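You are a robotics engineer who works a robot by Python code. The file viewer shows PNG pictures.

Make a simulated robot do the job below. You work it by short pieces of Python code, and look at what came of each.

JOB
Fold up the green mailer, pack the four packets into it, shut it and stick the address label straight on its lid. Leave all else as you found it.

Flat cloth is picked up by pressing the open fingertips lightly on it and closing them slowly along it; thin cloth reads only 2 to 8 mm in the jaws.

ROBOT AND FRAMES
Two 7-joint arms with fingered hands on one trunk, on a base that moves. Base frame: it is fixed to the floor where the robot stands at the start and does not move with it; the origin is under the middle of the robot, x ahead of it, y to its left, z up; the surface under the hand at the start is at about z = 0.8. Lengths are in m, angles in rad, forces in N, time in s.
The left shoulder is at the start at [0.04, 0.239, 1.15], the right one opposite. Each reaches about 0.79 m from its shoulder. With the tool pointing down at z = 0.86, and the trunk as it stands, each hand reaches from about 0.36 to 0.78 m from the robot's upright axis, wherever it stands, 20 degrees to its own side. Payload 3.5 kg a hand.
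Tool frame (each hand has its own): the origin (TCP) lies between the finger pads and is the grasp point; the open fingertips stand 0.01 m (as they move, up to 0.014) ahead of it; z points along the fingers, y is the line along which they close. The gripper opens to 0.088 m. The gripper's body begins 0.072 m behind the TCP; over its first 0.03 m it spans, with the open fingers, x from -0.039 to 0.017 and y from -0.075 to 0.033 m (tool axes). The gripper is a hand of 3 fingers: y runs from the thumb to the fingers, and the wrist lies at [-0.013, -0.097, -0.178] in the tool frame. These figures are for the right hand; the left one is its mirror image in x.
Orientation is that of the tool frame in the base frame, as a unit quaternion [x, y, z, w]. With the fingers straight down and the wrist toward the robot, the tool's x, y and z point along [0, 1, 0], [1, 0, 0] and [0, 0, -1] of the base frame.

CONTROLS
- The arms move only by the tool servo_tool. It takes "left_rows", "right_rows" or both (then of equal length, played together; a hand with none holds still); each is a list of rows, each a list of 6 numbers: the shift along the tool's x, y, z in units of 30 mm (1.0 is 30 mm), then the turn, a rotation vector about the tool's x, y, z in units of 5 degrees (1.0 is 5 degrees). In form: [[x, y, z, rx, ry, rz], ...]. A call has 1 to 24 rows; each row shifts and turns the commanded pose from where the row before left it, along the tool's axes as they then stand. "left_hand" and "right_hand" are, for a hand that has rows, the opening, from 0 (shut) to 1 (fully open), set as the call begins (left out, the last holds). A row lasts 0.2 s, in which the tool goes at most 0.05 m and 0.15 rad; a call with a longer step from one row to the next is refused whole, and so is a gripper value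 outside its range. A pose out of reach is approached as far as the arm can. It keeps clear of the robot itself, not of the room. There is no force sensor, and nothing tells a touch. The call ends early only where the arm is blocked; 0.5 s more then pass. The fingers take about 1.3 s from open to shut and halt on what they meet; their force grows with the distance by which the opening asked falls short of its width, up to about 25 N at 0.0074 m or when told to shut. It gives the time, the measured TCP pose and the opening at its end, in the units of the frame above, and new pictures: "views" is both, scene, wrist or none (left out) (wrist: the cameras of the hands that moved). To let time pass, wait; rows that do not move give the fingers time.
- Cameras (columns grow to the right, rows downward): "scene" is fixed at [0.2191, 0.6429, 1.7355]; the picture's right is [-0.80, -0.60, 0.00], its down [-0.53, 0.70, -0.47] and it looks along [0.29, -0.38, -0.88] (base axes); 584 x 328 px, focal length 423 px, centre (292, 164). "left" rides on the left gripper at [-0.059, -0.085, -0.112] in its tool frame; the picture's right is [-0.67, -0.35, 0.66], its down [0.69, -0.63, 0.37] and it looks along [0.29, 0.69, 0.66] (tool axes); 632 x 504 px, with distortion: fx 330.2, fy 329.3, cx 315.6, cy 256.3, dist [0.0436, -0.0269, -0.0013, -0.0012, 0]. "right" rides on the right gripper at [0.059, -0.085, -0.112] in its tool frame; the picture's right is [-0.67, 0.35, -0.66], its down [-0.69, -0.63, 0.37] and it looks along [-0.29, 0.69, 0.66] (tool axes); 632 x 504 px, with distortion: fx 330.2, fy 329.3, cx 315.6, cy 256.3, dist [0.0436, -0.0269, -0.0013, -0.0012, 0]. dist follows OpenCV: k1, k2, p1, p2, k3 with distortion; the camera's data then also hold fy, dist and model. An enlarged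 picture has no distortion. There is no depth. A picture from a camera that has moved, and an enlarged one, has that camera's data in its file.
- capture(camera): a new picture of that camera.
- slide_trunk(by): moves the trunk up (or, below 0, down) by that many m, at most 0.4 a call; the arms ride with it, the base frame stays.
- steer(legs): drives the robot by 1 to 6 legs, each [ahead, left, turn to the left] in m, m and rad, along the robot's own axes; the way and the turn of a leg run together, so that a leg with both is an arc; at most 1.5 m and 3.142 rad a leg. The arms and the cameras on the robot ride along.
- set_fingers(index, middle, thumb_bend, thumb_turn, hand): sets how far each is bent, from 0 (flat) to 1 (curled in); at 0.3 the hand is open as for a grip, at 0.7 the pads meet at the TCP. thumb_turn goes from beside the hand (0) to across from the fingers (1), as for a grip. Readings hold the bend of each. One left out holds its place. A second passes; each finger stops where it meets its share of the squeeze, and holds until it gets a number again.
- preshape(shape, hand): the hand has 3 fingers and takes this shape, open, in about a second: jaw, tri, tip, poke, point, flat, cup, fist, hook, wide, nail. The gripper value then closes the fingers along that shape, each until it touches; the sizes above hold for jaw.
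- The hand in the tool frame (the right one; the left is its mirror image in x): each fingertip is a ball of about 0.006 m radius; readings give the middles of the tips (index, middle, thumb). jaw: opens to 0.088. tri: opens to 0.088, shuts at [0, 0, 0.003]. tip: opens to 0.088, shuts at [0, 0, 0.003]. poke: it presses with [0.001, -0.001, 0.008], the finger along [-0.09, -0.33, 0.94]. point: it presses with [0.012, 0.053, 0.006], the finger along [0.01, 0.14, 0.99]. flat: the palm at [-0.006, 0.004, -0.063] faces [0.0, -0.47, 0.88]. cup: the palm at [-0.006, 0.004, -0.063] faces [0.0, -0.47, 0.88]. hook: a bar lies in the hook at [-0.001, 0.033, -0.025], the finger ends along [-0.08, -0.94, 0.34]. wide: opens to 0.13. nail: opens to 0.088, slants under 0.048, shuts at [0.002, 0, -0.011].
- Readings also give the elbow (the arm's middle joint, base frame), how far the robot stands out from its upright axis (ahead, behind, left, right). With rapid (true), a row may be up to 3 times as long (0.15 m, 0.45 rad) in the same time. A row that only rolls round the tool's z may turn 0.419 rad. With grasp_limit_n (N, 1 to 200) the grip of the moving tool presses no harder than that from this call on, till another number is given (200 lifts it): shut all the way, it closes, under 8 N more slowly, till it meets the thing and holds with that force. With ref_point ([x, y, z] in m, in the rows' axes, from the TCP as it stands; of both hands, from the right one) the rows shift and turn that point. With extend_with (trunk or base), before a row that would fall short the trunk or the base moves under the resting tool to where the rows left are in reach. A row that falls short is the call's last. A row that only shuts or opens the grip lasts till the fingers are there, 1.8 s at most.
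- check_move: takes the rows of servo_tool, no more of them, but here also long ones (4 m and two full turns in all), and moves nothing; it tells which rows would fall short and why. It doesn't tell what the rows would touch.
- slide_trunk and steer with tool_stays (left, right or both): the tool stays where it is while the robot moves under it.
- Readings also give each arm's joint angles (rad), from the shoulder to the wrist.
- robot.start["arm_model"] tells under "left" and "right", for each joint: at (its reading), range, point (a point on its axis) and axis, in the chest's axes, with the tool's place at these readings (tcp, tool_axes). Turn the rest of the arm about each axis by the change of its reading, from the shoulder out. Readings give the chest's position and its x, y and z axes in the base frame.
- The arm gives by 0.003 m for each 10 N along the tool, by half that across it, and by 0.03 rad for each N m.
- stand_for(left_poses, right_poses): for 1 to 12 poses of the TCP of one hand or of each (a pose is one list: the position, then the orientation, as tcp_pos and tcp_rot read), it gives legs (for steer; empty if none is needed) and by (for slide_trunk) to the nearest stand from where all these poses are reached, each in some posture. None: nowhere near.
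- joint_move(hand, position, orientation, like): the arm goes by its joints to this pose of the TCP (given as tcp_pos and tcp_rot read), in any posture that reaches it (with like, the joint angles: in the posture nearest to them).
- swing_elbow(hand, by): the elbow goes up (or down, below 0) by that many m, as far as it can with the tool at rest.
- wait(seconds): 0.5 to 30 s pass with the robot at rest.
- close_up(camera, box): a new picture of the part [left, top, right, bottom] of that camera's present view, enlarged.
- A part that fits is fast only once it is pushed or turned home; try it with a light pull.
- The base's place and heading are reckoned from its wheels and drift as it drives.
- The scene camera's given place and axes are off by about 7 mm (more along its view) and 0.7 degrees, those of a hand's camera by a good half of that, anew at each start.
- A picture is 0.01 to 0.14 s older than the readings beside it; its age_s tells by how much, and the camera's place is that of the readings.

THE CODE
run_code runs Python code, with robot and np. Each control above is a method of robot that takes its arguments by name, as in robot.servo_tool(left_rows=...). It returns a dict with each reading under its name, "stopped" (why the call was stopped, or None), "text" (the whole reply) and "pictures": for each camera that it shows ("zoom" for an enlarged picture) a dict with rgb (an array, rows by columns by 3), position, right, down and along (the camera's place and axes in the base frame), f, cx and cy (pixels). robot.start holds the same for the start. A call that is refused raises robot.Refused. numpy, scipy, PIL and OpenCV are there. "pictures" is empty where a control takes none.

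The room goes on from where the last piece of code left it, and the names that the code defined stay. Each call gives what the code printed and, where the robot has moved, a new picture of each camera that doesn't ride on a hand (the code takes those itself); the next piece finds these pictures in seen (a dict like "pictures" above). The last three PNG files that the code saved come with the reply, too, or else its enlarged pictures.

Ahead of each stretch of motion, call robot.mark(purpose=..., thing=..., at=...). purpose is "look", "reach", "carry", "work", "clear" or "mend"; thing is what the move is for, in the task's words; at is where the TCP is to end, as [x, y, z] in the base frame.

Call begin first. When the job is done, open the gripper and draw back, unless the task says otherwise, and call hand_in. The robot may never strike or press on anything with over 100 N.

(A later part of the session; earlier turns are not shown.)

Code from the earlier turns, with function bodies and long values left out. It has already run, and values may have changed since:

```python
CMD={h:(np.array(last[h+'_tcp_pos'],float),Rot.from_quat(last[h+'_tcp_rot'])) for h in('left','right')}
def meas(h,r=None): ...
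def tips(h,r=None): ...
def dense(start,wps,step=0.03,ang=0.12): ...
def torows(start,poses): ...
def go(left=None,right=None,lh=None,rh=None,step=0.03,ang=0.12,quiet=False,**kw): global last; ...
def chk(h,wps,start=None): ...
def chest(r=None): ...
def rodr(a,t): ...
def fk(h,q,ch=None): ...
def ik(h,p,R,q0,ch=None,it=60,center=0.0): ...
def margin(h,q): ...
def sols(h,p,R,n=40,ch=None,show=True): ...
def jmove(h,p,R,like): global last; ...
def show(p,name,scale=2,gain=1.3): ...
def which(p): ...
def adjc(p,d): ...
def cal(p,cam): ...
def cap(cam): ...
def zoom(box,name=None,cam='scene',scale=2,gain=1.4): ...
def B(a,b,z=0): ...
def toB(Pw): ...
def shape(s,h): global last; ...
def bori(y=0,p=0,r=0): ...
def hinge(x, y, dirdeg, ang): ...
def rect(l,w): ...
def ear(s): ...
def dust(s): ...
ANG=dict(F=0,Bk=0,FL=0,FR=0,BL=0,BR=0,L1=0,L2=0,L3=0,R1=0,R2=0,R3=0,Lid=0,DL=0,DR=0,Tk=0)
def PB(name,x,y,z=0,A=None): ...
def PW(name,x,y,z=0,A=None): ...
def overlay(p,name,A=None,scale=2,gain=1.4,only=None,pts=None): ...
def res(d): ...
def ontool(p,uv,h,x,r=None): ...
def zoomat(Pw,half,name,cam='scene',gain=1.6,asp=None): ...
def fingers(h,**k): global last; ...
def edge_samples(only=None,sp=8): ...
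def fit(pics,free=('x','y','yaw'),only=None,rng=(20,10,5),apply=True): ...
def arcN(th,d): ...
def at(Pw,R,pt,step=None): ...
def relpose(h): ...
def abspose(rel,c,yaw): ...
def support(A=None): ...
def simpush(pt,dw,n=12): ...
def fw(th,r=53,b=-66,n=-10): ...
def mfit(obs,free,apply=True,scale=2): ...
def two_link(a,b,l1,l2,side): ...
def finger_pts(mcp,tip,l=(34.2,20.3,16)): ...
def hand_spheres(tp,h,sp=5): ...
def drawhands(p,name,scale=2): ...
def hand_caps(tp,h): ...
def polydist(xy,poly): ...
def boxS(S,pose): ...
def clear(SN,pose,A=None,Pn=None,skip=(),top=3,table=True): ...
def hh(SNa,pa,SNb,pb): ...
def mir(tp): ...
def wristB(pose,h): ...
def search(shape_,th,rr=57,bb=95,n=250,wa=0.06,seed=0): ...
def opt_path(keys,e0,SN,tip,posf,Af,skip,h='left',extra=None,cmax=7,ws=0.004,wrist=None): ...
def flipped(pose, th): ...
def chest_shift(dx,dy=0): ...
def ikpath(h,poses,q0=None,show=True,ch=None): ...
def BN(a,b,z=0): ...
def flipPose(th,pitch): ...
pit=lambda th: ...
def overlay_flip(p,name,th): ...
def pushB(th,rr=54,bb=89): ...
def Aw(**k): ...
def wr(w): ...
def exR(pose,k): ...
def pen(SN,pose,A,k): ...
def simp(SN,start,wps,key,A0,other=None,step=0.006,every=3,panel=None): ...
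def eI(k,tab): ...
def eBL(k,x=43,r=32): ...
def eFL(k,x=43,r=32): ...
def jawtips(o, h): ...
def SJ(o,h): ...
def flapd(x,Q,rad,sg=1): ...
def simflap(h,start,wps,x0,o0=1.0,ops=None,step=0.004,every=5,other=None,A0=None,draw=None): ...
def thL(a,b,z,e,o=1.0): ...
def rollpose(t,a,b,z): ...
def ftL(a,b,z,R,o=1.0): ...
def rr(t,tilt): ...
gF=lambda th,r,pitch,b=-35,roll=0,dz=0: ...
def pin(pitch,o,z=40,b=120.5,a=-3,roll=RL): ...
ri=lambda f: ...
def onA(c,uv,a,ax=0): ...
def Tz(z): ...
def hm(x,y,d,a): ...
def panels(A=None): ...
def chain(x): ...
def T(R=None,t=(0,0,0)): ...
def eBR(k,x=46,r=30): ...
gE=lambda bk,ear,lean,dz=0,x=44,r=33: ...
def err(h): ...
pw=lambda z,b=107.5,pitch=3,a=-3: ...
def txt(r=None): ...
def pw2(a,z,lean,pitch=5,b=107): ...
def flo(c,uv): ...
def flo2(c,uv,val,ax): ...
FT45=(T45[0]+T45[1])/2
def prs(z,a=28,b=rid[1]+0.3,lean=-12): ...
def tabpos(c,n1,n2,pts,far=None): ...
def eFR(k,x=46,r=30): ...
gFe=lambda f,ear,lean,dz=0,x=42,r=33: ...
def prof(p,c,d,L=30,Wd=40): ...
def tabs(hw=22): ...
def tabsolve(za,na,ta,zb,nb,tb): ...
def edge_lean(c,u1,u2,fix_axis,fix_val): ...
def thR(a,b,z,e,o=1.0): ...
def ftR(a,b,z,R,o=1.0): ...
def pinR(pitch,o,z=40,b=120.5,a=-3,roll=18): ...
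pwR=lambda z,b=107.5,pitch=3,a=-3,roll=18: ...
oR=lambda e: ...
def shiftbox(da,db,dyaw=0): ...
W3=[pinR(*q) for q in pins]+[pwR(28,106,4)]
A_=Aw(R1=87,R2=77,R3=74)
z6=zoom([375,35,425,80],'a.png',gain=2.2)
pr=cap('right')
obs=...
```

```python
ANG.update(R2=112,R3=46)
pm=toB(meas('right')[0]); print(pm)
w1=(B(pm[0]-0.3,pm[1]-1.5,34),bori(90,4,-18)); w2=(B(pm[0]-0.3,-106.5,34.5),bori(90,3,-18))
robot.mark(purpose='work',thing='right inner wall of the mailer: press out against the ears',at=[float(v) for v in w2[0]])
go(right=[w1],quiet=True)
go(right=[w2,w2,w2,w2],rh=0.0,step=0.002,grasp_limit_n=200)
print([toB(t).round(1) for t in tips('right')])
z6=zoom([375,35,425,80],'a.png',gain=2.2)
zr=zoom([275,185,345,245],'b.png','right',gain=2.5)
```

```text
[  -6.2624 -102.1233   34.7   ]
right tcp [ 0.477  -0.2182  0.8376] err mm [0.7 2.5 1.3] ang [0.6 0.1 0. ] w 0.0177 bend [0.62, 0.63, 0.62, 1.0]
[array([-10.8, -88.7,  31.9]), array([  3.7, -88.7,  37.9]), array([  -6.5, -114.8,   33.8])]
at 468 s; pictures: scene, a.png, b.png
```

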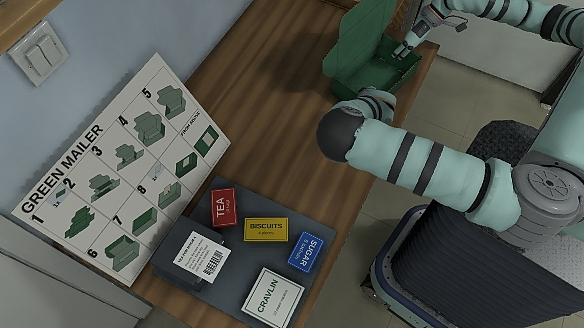

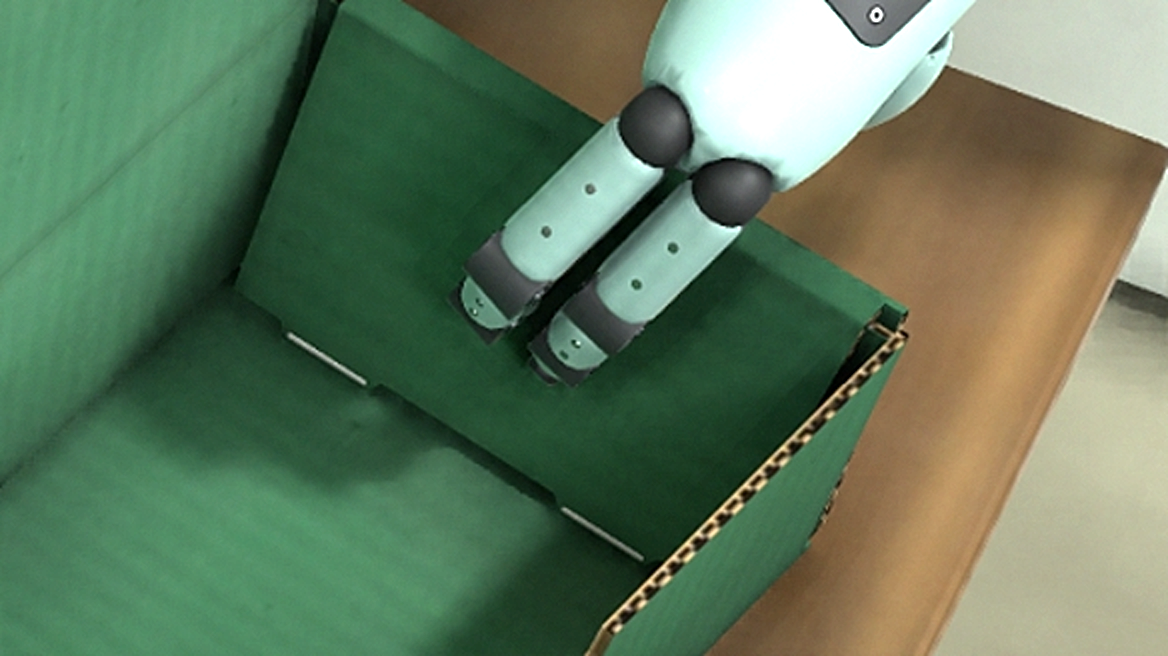

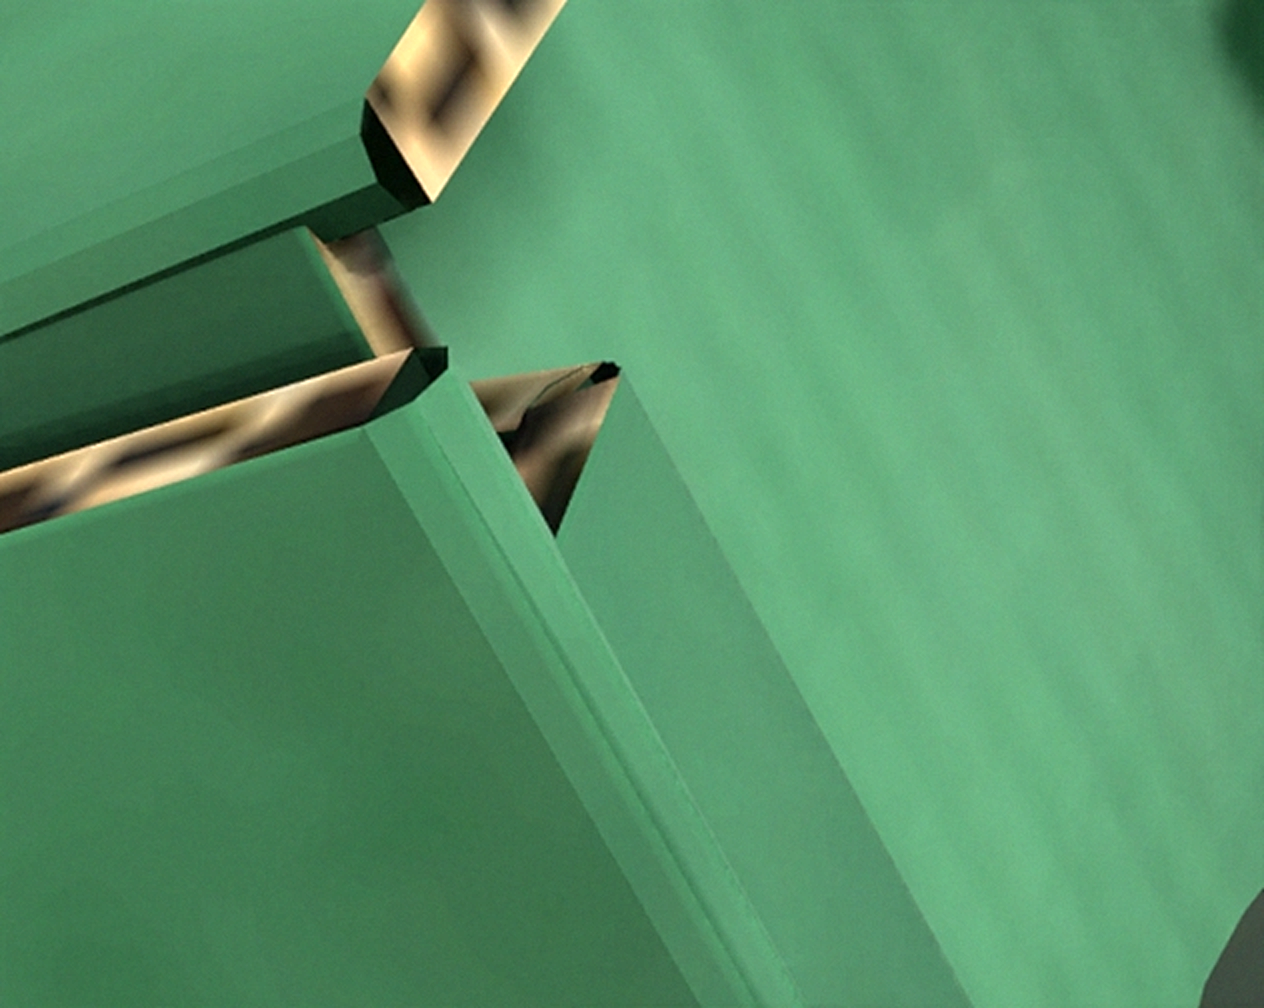

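```python
def pz(s): return (B(-6.5,-103.3-3.7*s,35+1.5*s),bori(90,3+17*s,-18))
for s in (0.35,0.7):
    go(right=[pz(s)],step=0.002,ang=0.04)
    print([toB(t).round(1) for t in tips('right')])
z6=zoom([375,35,425,80],'a.png',gain=2.2)
zr=zoomat(B(-60,-108,64),30,'b.png','right',gain=2.5)
```

```text
right tcp [ 0.4773 -0.2187  0.8376] err mm [0.7 0.1 0.3] ang [0.  0.2 0.2] w 0.0174 bend [0.62, 0.63, 0.63, 1.0]
[array([-10.5, -88.9,  33.3]), array([  3.5, -89.8,  39.3]), array([  -6.1, -115. ,   32.7])]
right tcp [ 0.4781 -0.2211  0.8365] err mm [ 1.6 -1.  -1.3] ang [-0.1 -0.  -0.1] w 0.0154 bend [0.7, 0.69, 0.64, 1.0]
[array([ -8.9, -98.3,  35.1]), array([  4.5, -97.6,  39.7]), array([  -4.7, -114.1,   32.7])]
at 470 s; pictures: scene, a.png, b.png
```

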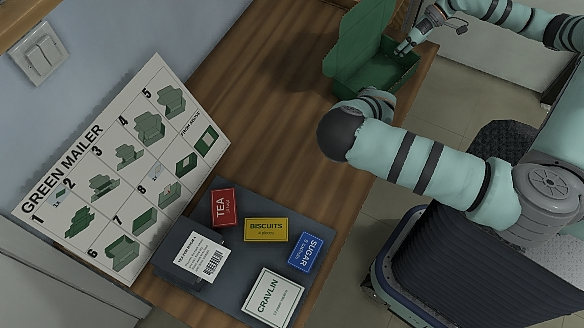

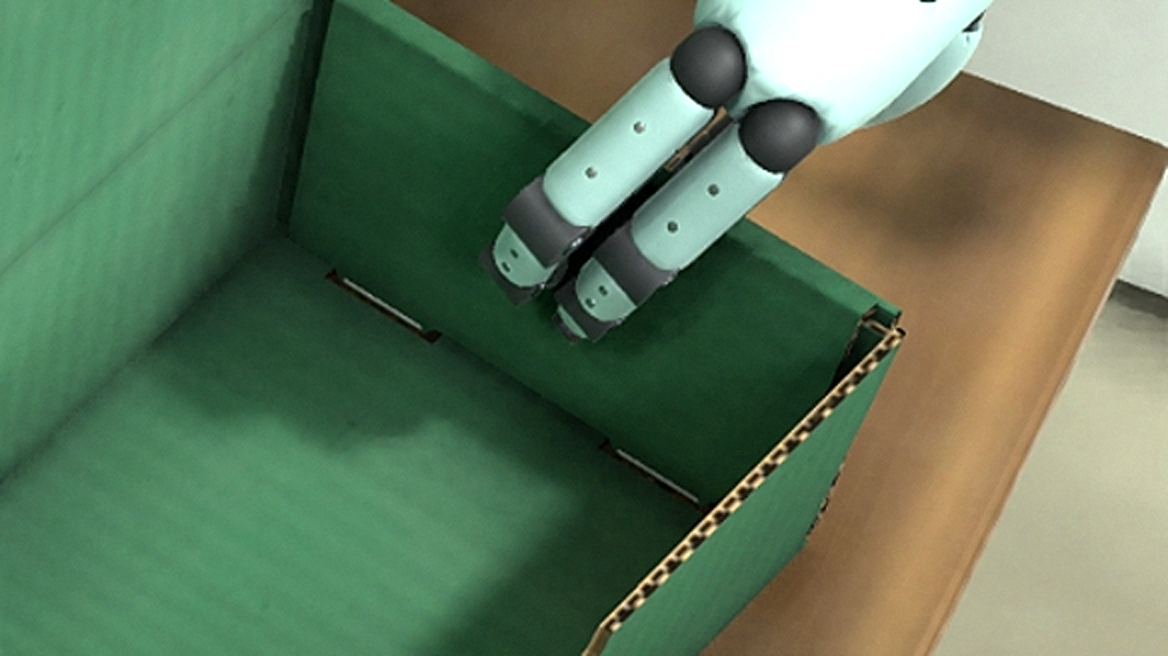

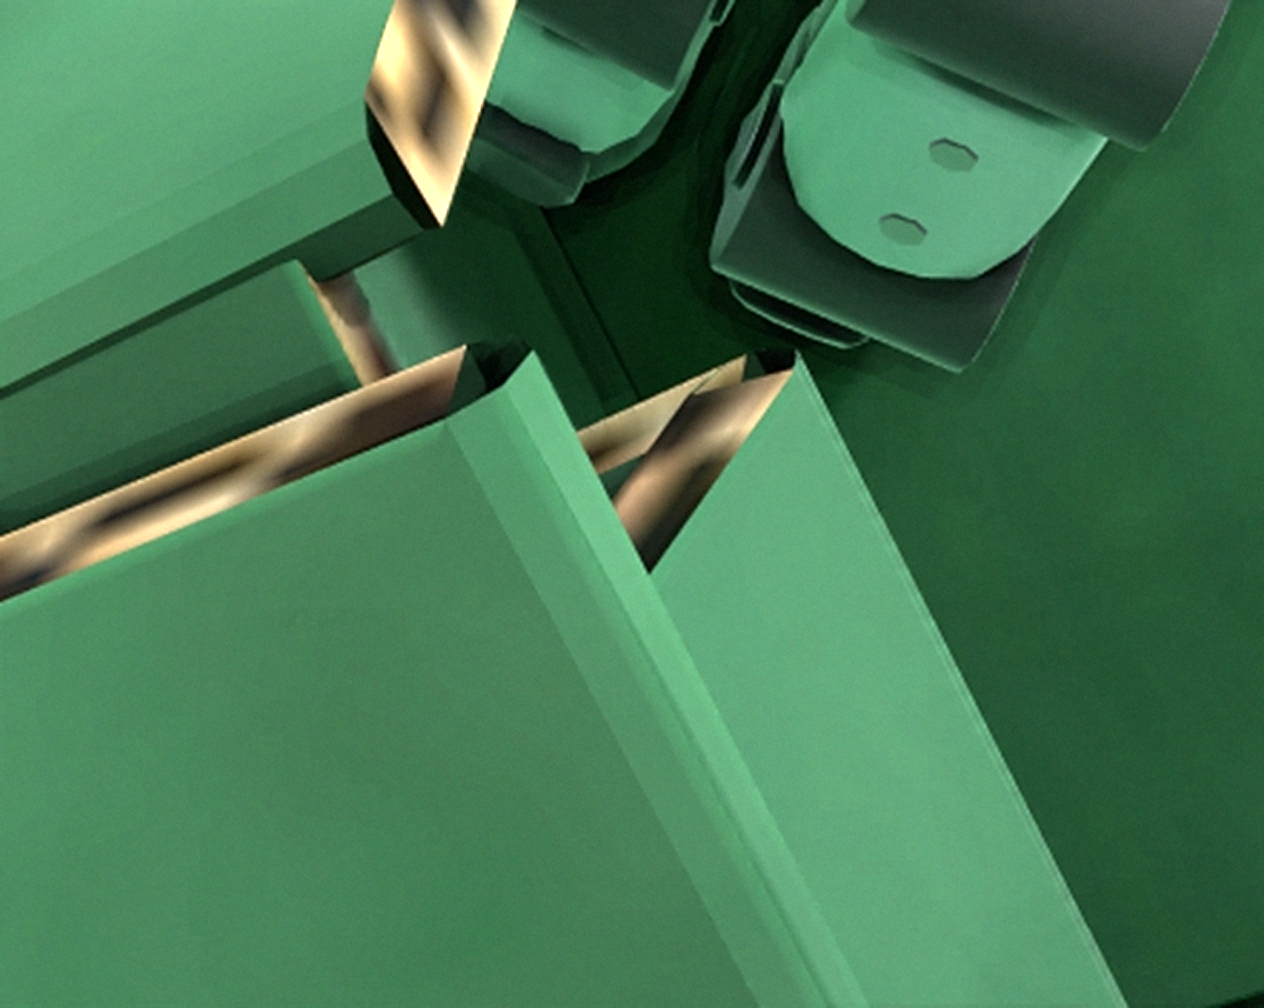

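```python
go(right=[(CMD['right'][0]+[0,0,-0.002],CMD['right'][1])]*3,rh=0.0,grasp_limit_n=3)
z7=zoomat(B(34,-103,0),5,'a.png',gain=3.0)
z8=zoomat(B(-34,-103,0),5,'b.png',gain=3.5)
z9=zoomat(B(44,103,0),14,'c.png','right',gain=4.5)
print(toB(z7['position']),toB(z9['position']),z7['f'],z9['f'])
```

```text
right tcp [ 0.4765 -0.2211  0.8358] err mm [ 0. -1. -0.] ang [0.2 0.1 0.1] w 0.0147 bend [0.67, 0.66, 0.64, 1.0]
[-360.2692  733.3441  948.0592] [ -98.5424 -206.3392   92.9661] 6766.1 5171.2
at 471 s; pictures: scene, a.png, b.png, c.png
```

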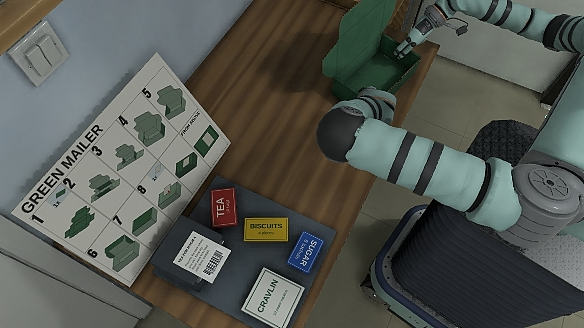

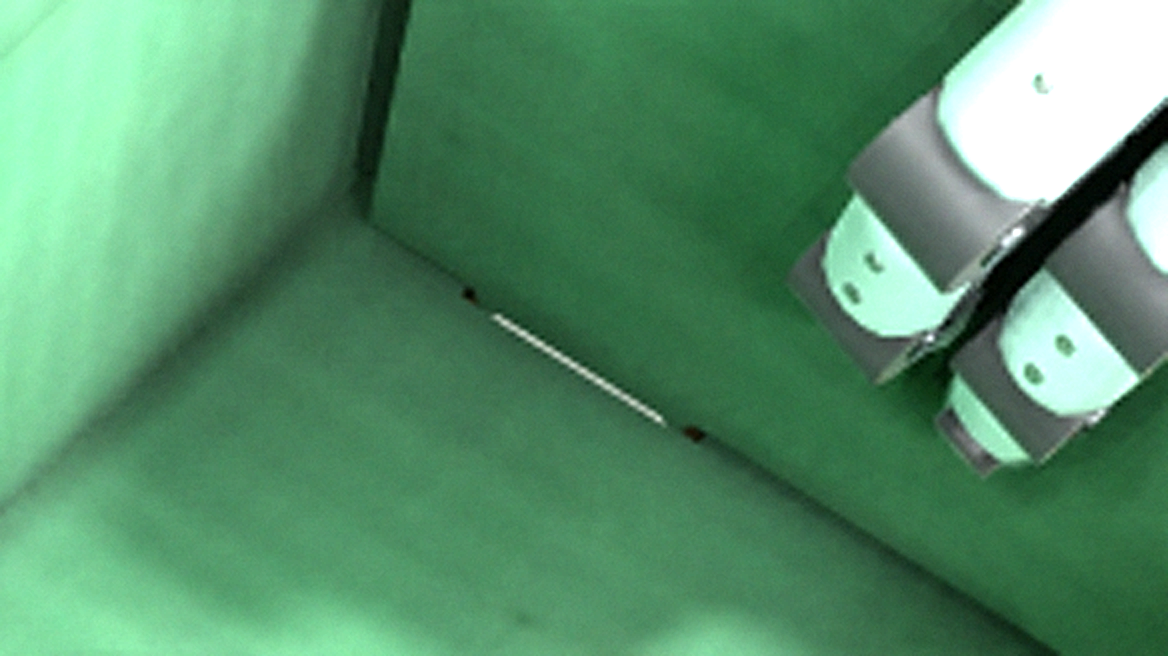

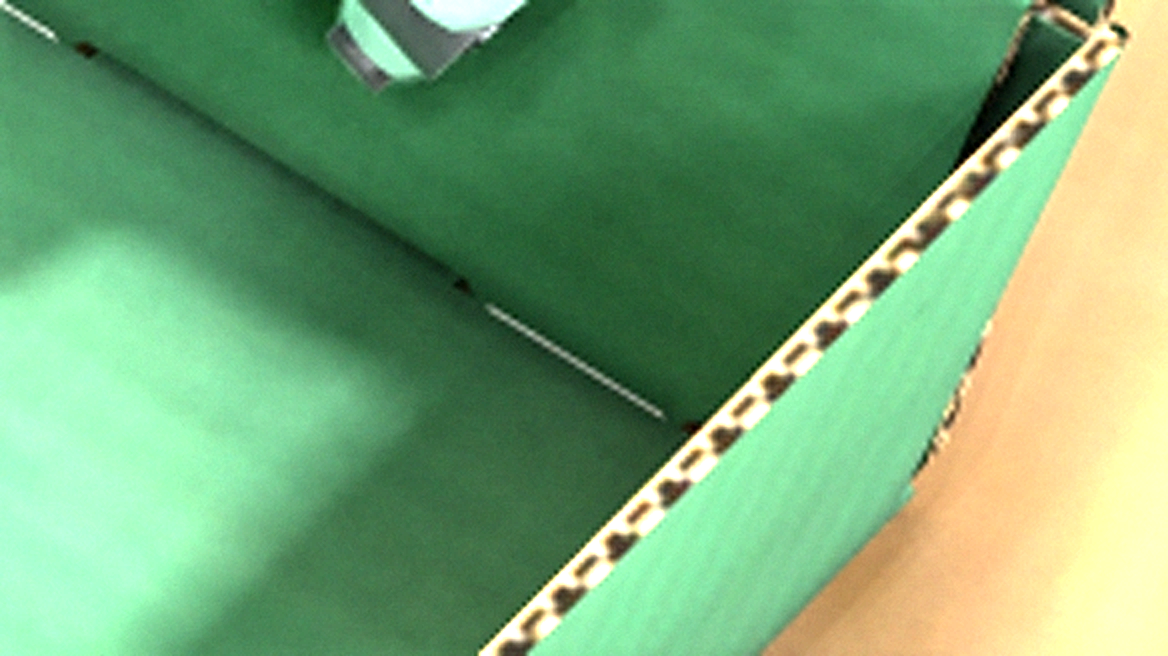

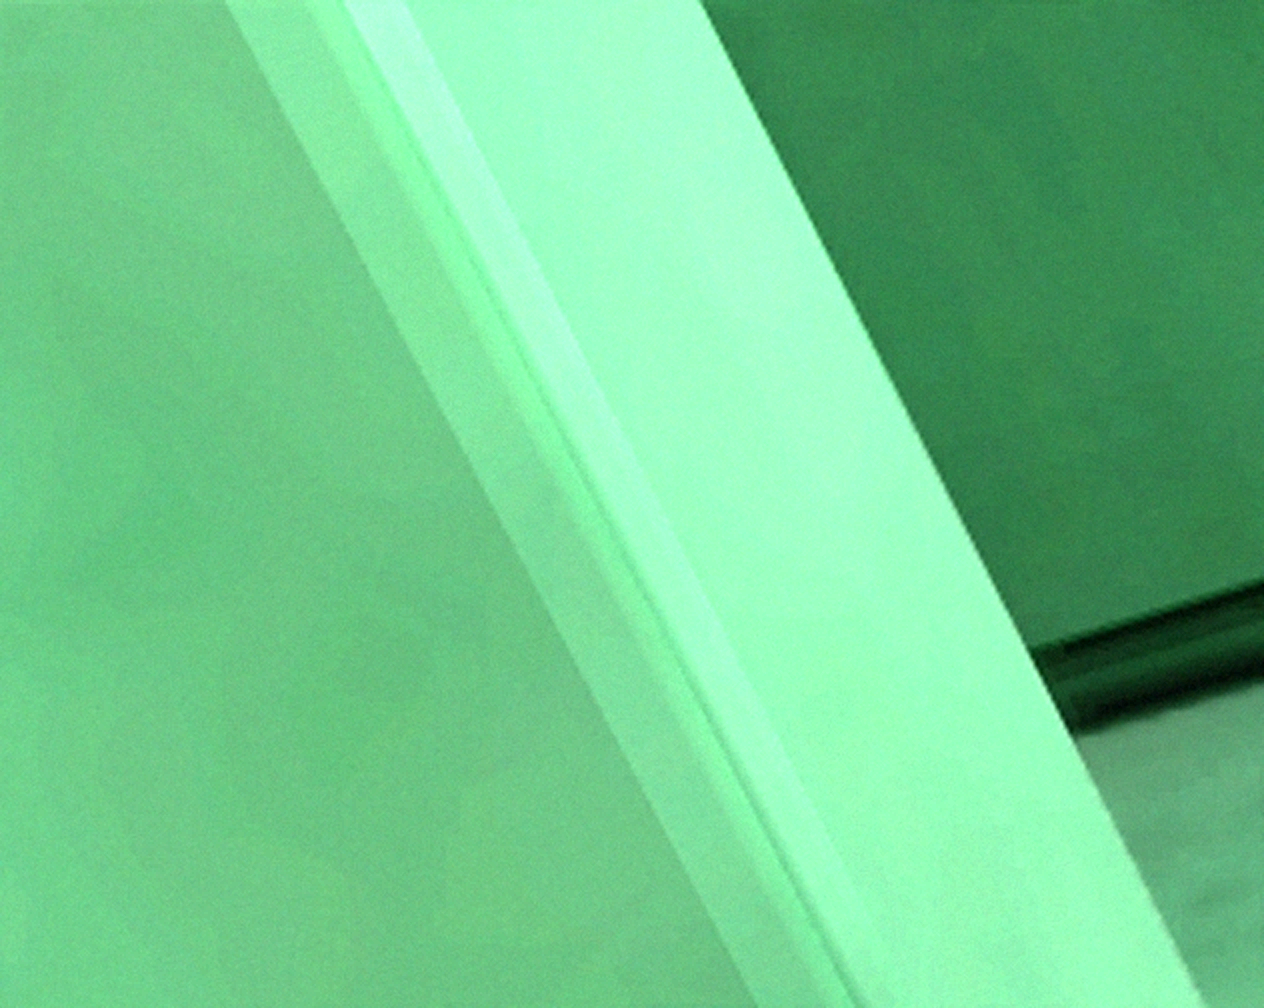

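```python
zl=zoomat(B(-62,108,64),22,'a.png','left',gain=2.5)
zl2=zoomat(B(60,108,64),25,'b.png','left',gain=2.5)
zr=zoomat(B(-60,-108,64),22,'c.png','right',gain=2.5)
print(toB(zl['position']),toB(zr['position']))
```

```text
[-129.1303  179.9355   70.4087] [ -98.5424 -206.3392   92.9661]
at 471 s; pictures: a.png, b.png, c.png
```

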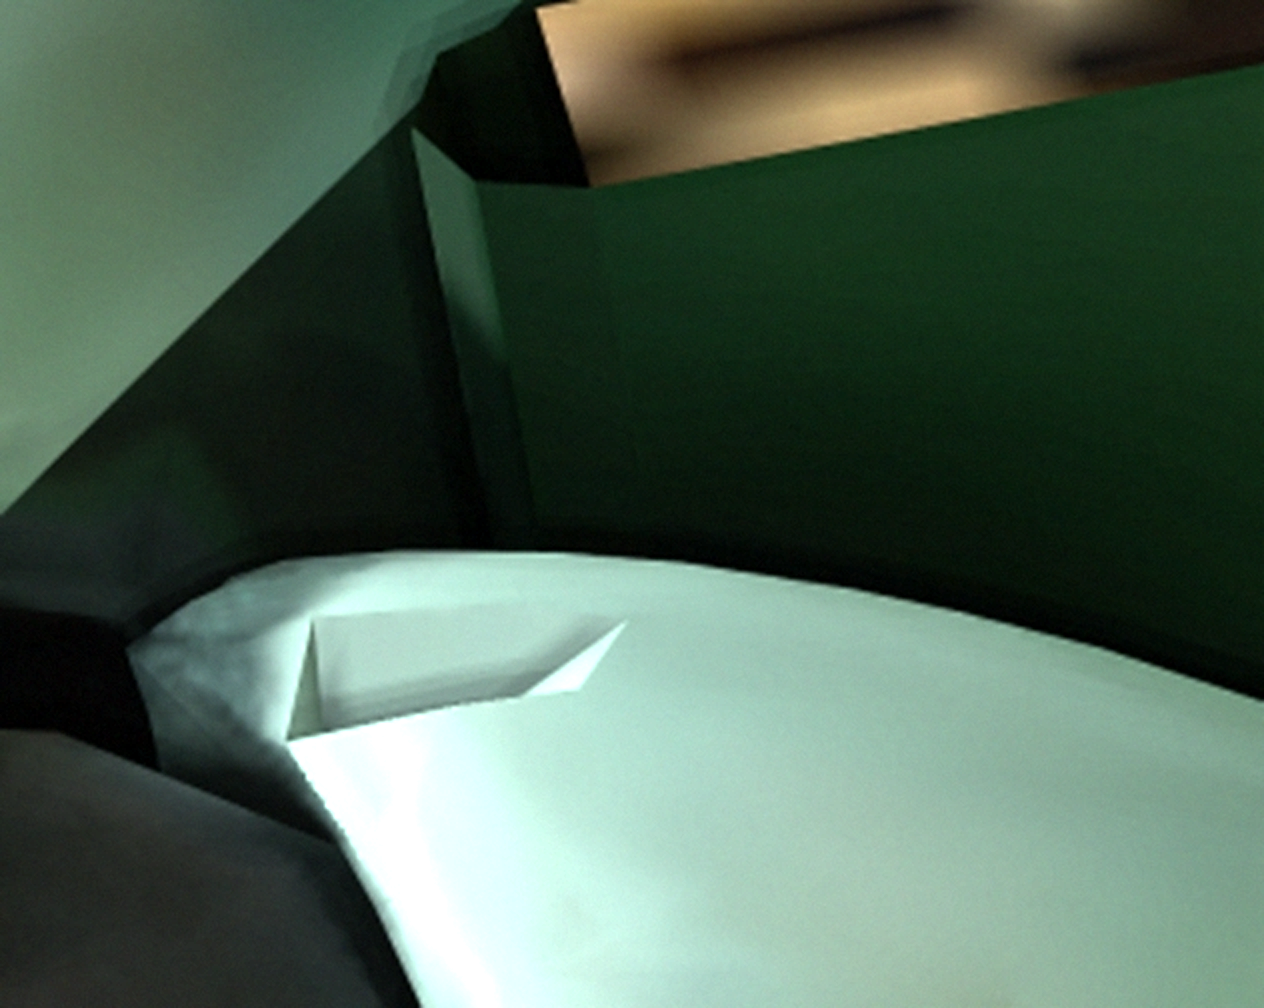

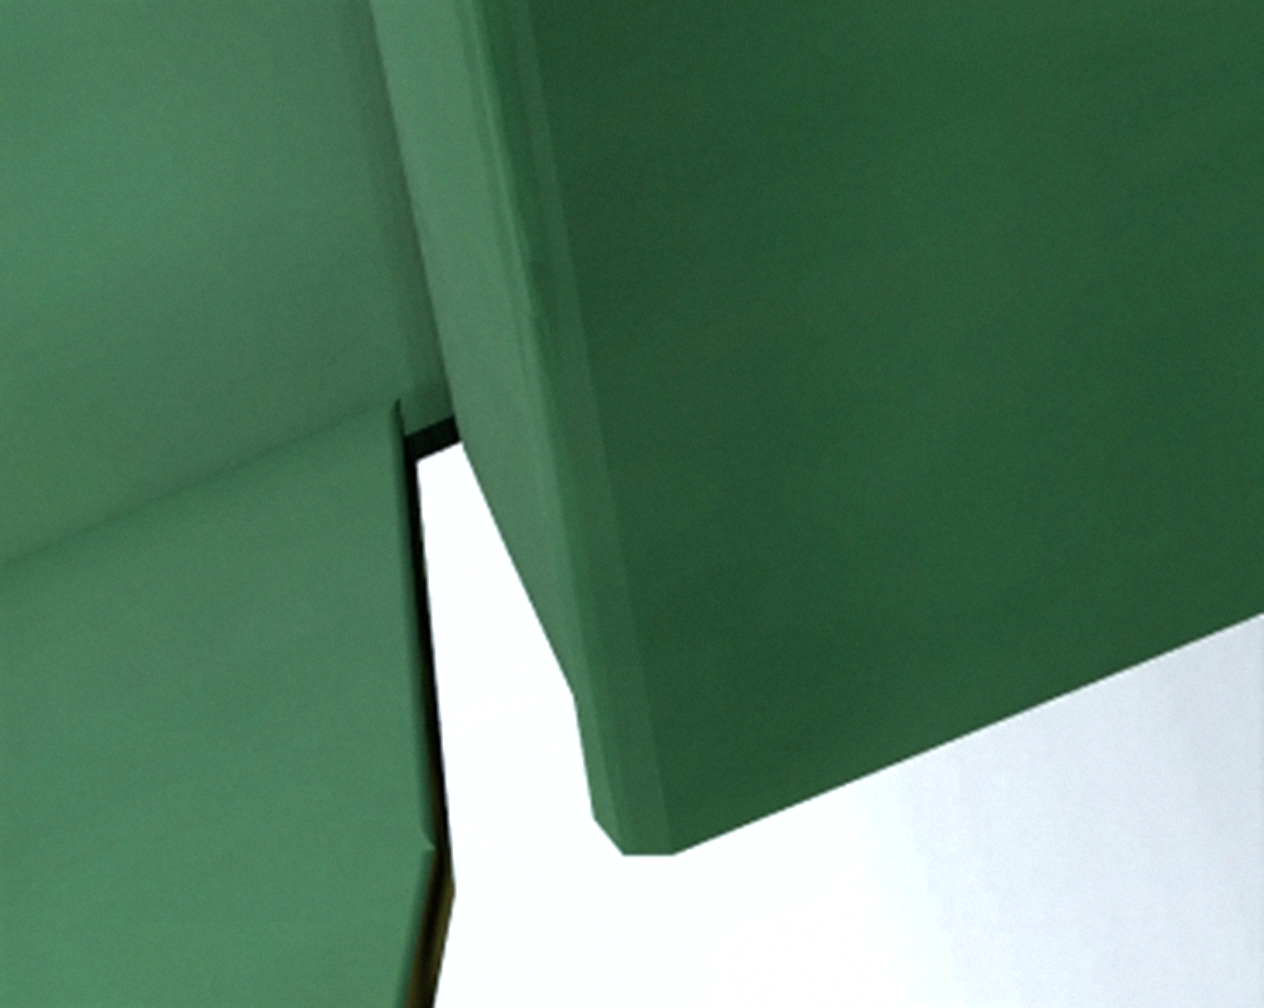

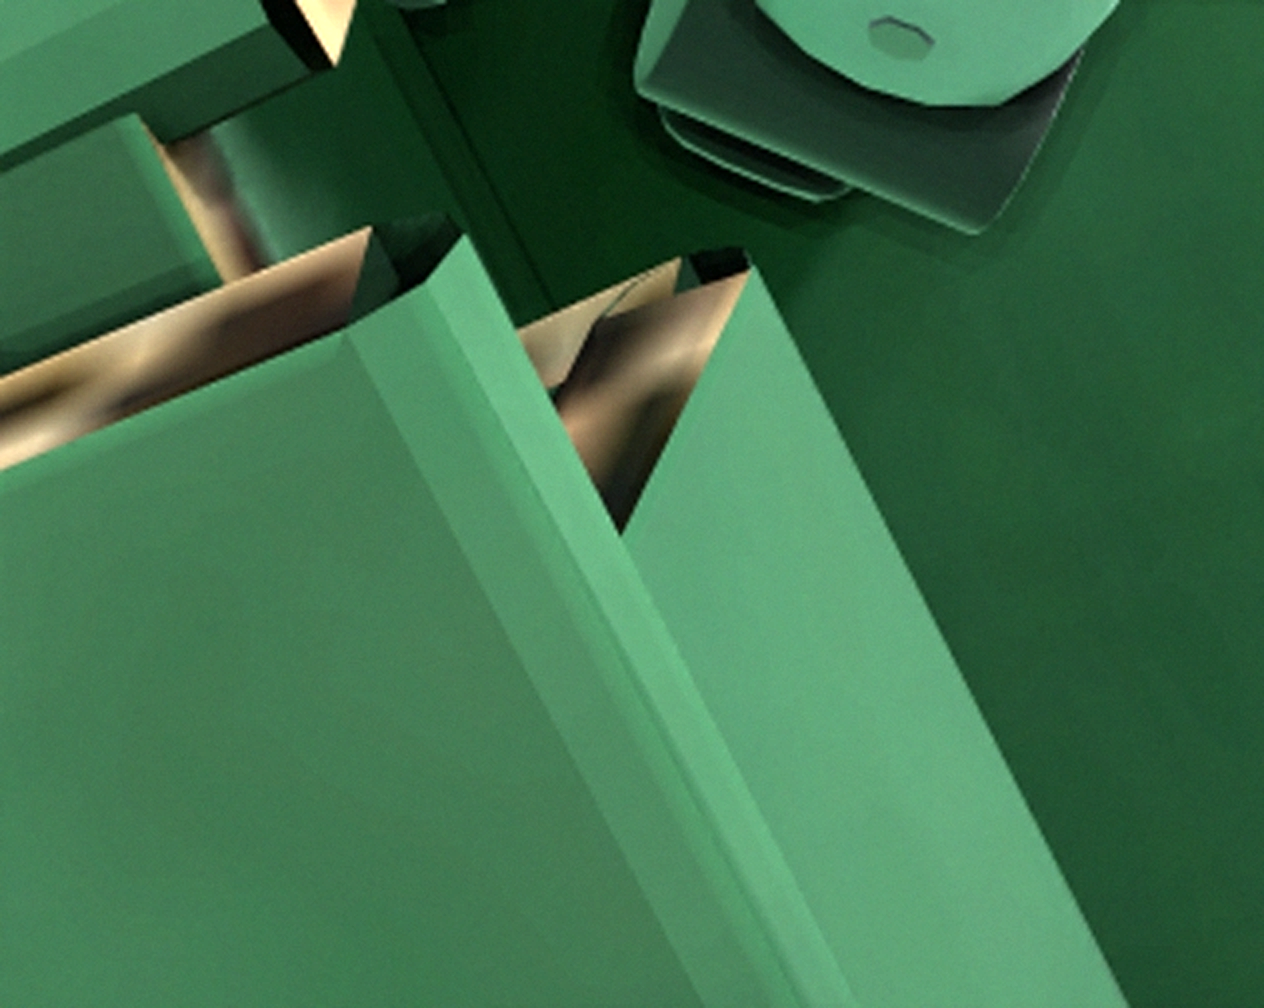

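```python
for nm,c,u1,u2,a in(('left',zl2,(573,695),(462,440),58.5),('right',zr,(622,533),(750,270),-58.5),('right outer wall',zr,(350,326),(0,468),-65),('left outer',zl2,(675,855),(1263,613),65)):
    P1,P2=flo2(c,u1,a,0),flo2(c,u2,a,0); d=P2-P1; print(nm,P1.round(1),P2.round(1),'slope',np.degrees(np.arctan2(d[2],abs(d[1]))).round(1))
```

```text
left [ 58.5 111.6  66.1] [ 58.5 105.7  66.9] slope 8.0
right [ -58.5 -104.6   62.7] [-58.5 -98.   63.7] slope 9.0
right outer wall [ -65.  -112.6   63.4] [ -65.  -112.6   59.1] slope -89.5
left outer [ 65.  113.1  64.8] [ 65.  113.3  52.1] slope -89.1
at 471 s; pictures: none, as the robot has not moved
```

```python
ANG.update(R1=89.7,R2=81,R3=99,L1=89.5,L2=82,L3=98,FR=90,BR=90,Bk=88,F=89)
FT45L=FT45*np.array([-1,1,1])
def prsL(z,a=32,b=-105,lean=10): return at(B(a,b,z),bori(-90,0,lean),FT45L)
pL,RL_=CMD['left']; q=toB(pL); print(q)
WL=[(B(q[0]-1,q[1],q[2]+8),RL_),(B(q[0]-6,107,48),bori(-90,-2,33)),(B(q[0]-2,100,86),bori(-90,0,24)),prsL(102,20,20,15),prsL(94,32,-92),prsL(79)]
for pose in dense(CMD['left'],WL,0.02,0.12)+[prsL(72)]:
    print(toB(pose[0]).round(0),clear(SJ(0.45,'left'),pose,top=2),hh(SJ(0.45,'left'),pose,SJ(0.1,'right'),meas('right')))
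r=chk('left',WL)
```

```text
[ -3.8907 106.8157  10.8   ]
[ -5. 107.  19.] [(-4.5, 'thb', 'L1'), (-3.6, 'thb', 'L2')] (137.7, 'mid1', 'idx1')
[ -7. 107.  33.] [(4.5, 'thb', 'L2'), (4.6, 'thb', 'L1')] (137.0, 'idx1', 'idx1')
[-10. 107.  48.] [(11.1, 'th1', 'L1'), (12.0, 'th1', 'L2')] (137.9, 'idx1', 'idx1')
[ -8. 104.  67.] [(10.1, 'th2', 'L1'), (11.5, 'th2', 'L2')] (136.6, 'idx1', 'idx1')
[ -6. 100.  86.] [(14.0, 'th2', 'L2'), (14.2, 'th2', 'L1')] (137.6, 'idx2', 'idx1')
[-0. 86. 91.] [(12.9, 'th2', 'L2'), (14.3, 'th2', 'L1')] (125.8, 'idx2', 'idx1')
[ 5. 73. 97.] [(17.7, 'th2', 'L2'), (18.9, 'th2', 'L3')] (114.8, 'idx2', 'idx1')
[ 11.  59. 102.] [(28.0, 'th2', 'L2'), (28.4, 'th2', 'L3')] (104.0, 'idx2', 'mid1')
[ 17.  46. 107.] [(38.5, 'mid3', 'Lid'), (40.4, 'th2', 'L3')] (94.0, 'idx2', 'mid1')
[ 19.  27. 106.] [(36.3, 'mid3', 'Lid'), (47.3, 'mid3', 'Bk')] (77.2, 'idx2', 'mid1')
[ 21.   9. 104.] [(34.1, 'mid3', 'Lid'), (44.8, 'mid3', 'Bk')] (60.9, 'idx2', 'mid1')
[ 23. -10. 103.] [(32.0, 'mid3', 'Lid'), (42.4, 'mid3', 'Bk')] (45.6, 'idx2', 'mid1')
[ 25. -29. 102.] [(29.8, 'mid3', 'Lid'), (39.9, 'mid3', 'Bk')] (32.2, 'idx2', 'mid1')
[ 27. -47. 101.] [(27.7, 'mid3', 'Lid'), (35.0, 'mid2', 'DR')] (22.6, 'idx2', 'mid1')
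[ 29. -66.  99.] [(22.8, 'idx3', 'R2'), (23.4, 'idx3', 'R3')] (17.6, 'idx2', 'palm')
[ 29. -79.  84.] [(4.7, 'idx3', 'R2'), (6.2, 'idx3', 'R3')] (12.4, 'idx1', 'palm')
[ 29. -79.  77.] [(-2.3, 'idx3', 'R2'), (-0.8, 'idx3', 'R3')] (11.4, 'idx1', 'palm')
every row is in reach
left fingertips at the last pose, as now bent (base frame): [[0.51, -0.204, 0.882], [0.524, -0.206, 0.884], [0.517, -0.188, 0.884]]
at 471 s; pictures: scene
```

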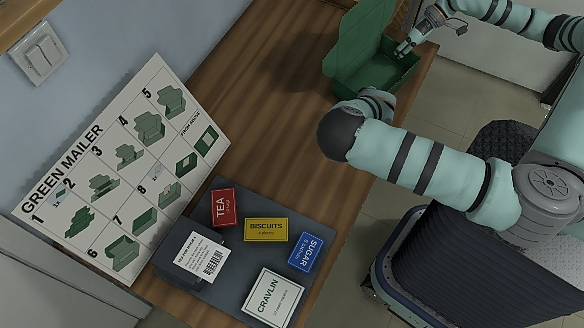

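```python
WL[-2]=prsL(94,35,-92); WL[-1]=prsL(79,35,-104.5)
robot.mark(purpose='reach',thing='top of the right side wall of the mailer',at=[float(v) for v in WL[-1][0]])
go(left=[(pL+[0,0,0.003],RL_),(pL+[0,0,0.005],RL_)],lh=0.45,grasp_limit_n=200,quiet=True)
go(left=WL,step=0.026,ang=0.1)
print([toB(t).round(1) for t in tips('left')])
def tabsR(hw=22):
    za=zoomat(B(-42,-103,0),hw,'a.png','left',gain=4.0)
    zb=zoomat(B(44,-103,0),hw,'b.png','left',gain=4.0)
    return za,zb
za,zb=tabsR()
pl=cap('left'); overlay(pl,'l.png',gain=1.8)
```

```text
left tcp [ 0.5203 -0.1975  0.8868] err mm [ 2.6 -0.4  0.7] ang [ 0.1  0.  -0. ] w 0.0395 bend [0.52, 0.52, 0.53, 1.0]
[array([  30.4, -104.5,   81. ]), array([  43.2, -105.2,   83.7]), array([ 35.7, -52. ,  82.4])]
at 477 s; pictures: scene, a.png, b.png, l.png
```

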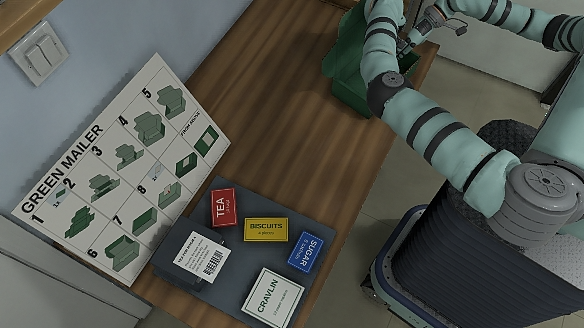

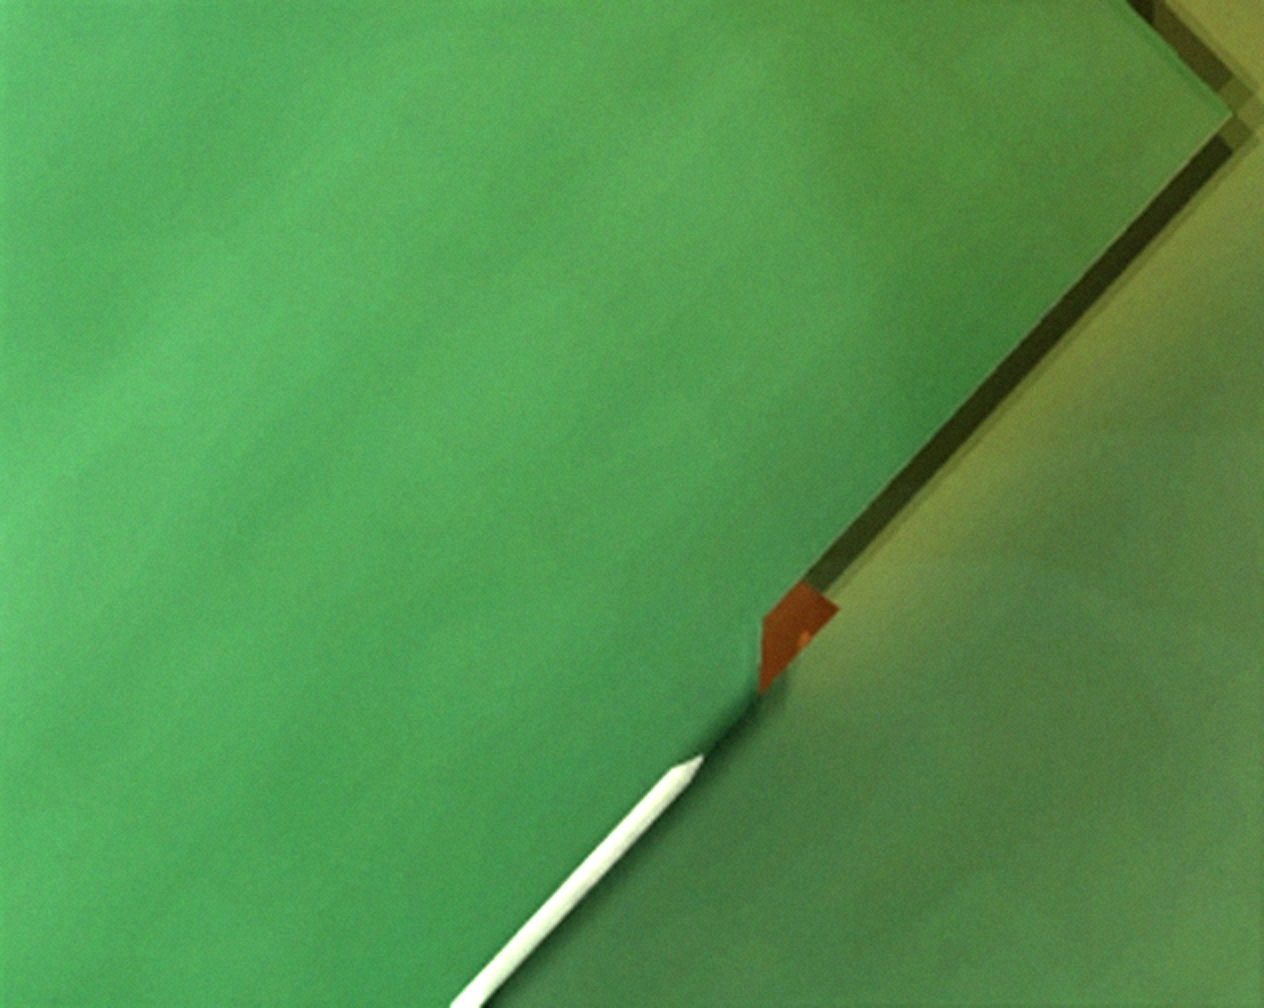

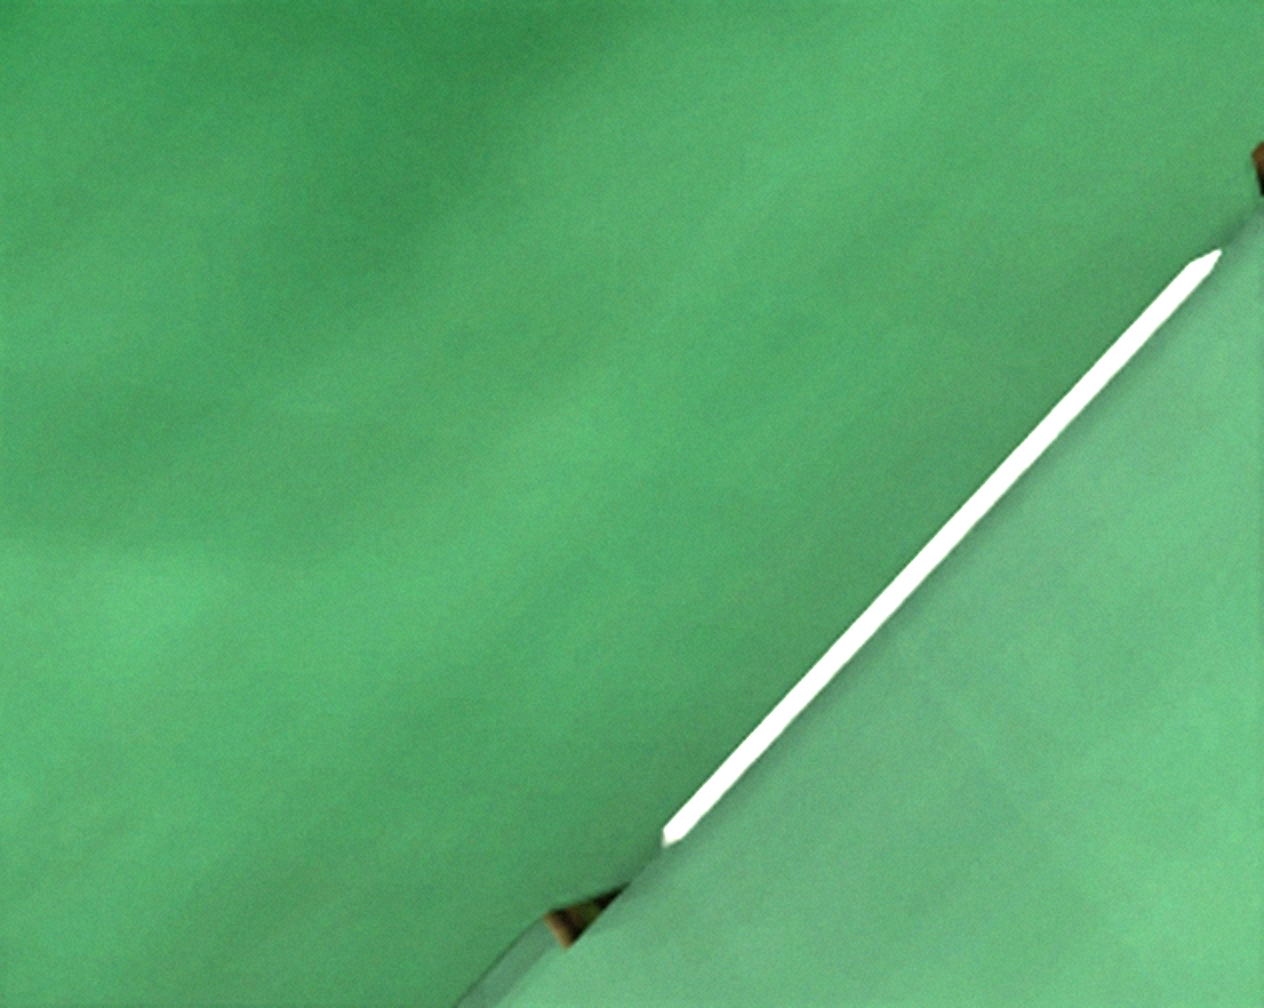

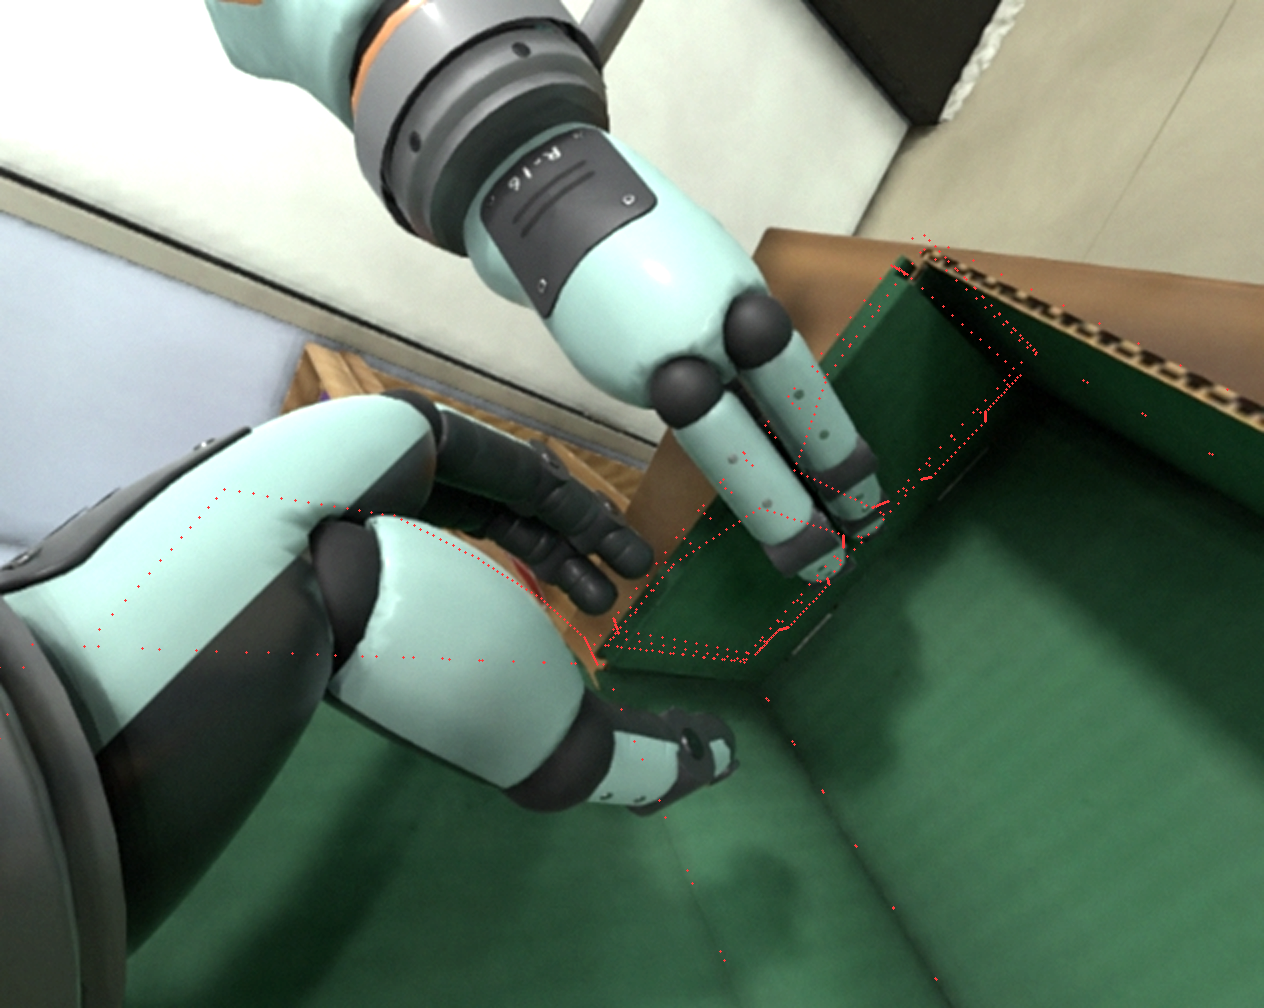

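```python
tabsolve(za,(839,607),(762,618),zb,(568,949),(546,913))
tabsolve(za,(839,607),(703,755),zb,(568,949),(664,845))
print('slot front inner',flo2(pl,(937,503),0,2))
zc=zoomat(B(50,-106,66),45,'a.png','left',gain=2.5)
pr=cap('right'); overlay(pr,'r.png',gain=1.5)
```

```text
slot corners [-42.84 -98.54   0.  ] [ 51.73 -96.54   0.  ] d,z,e [0.   1.79 0.97] res 0.003
slot corners [-42.84 -98.54   0.  ] [ 51.73 -96.54   0.  ] d,z,e [-0.05  0.08  3.61] res 0.022
slot front inner [-18.6447 -97.8129   0.    ]
at 477 s; pictures: a.png, r.png
```

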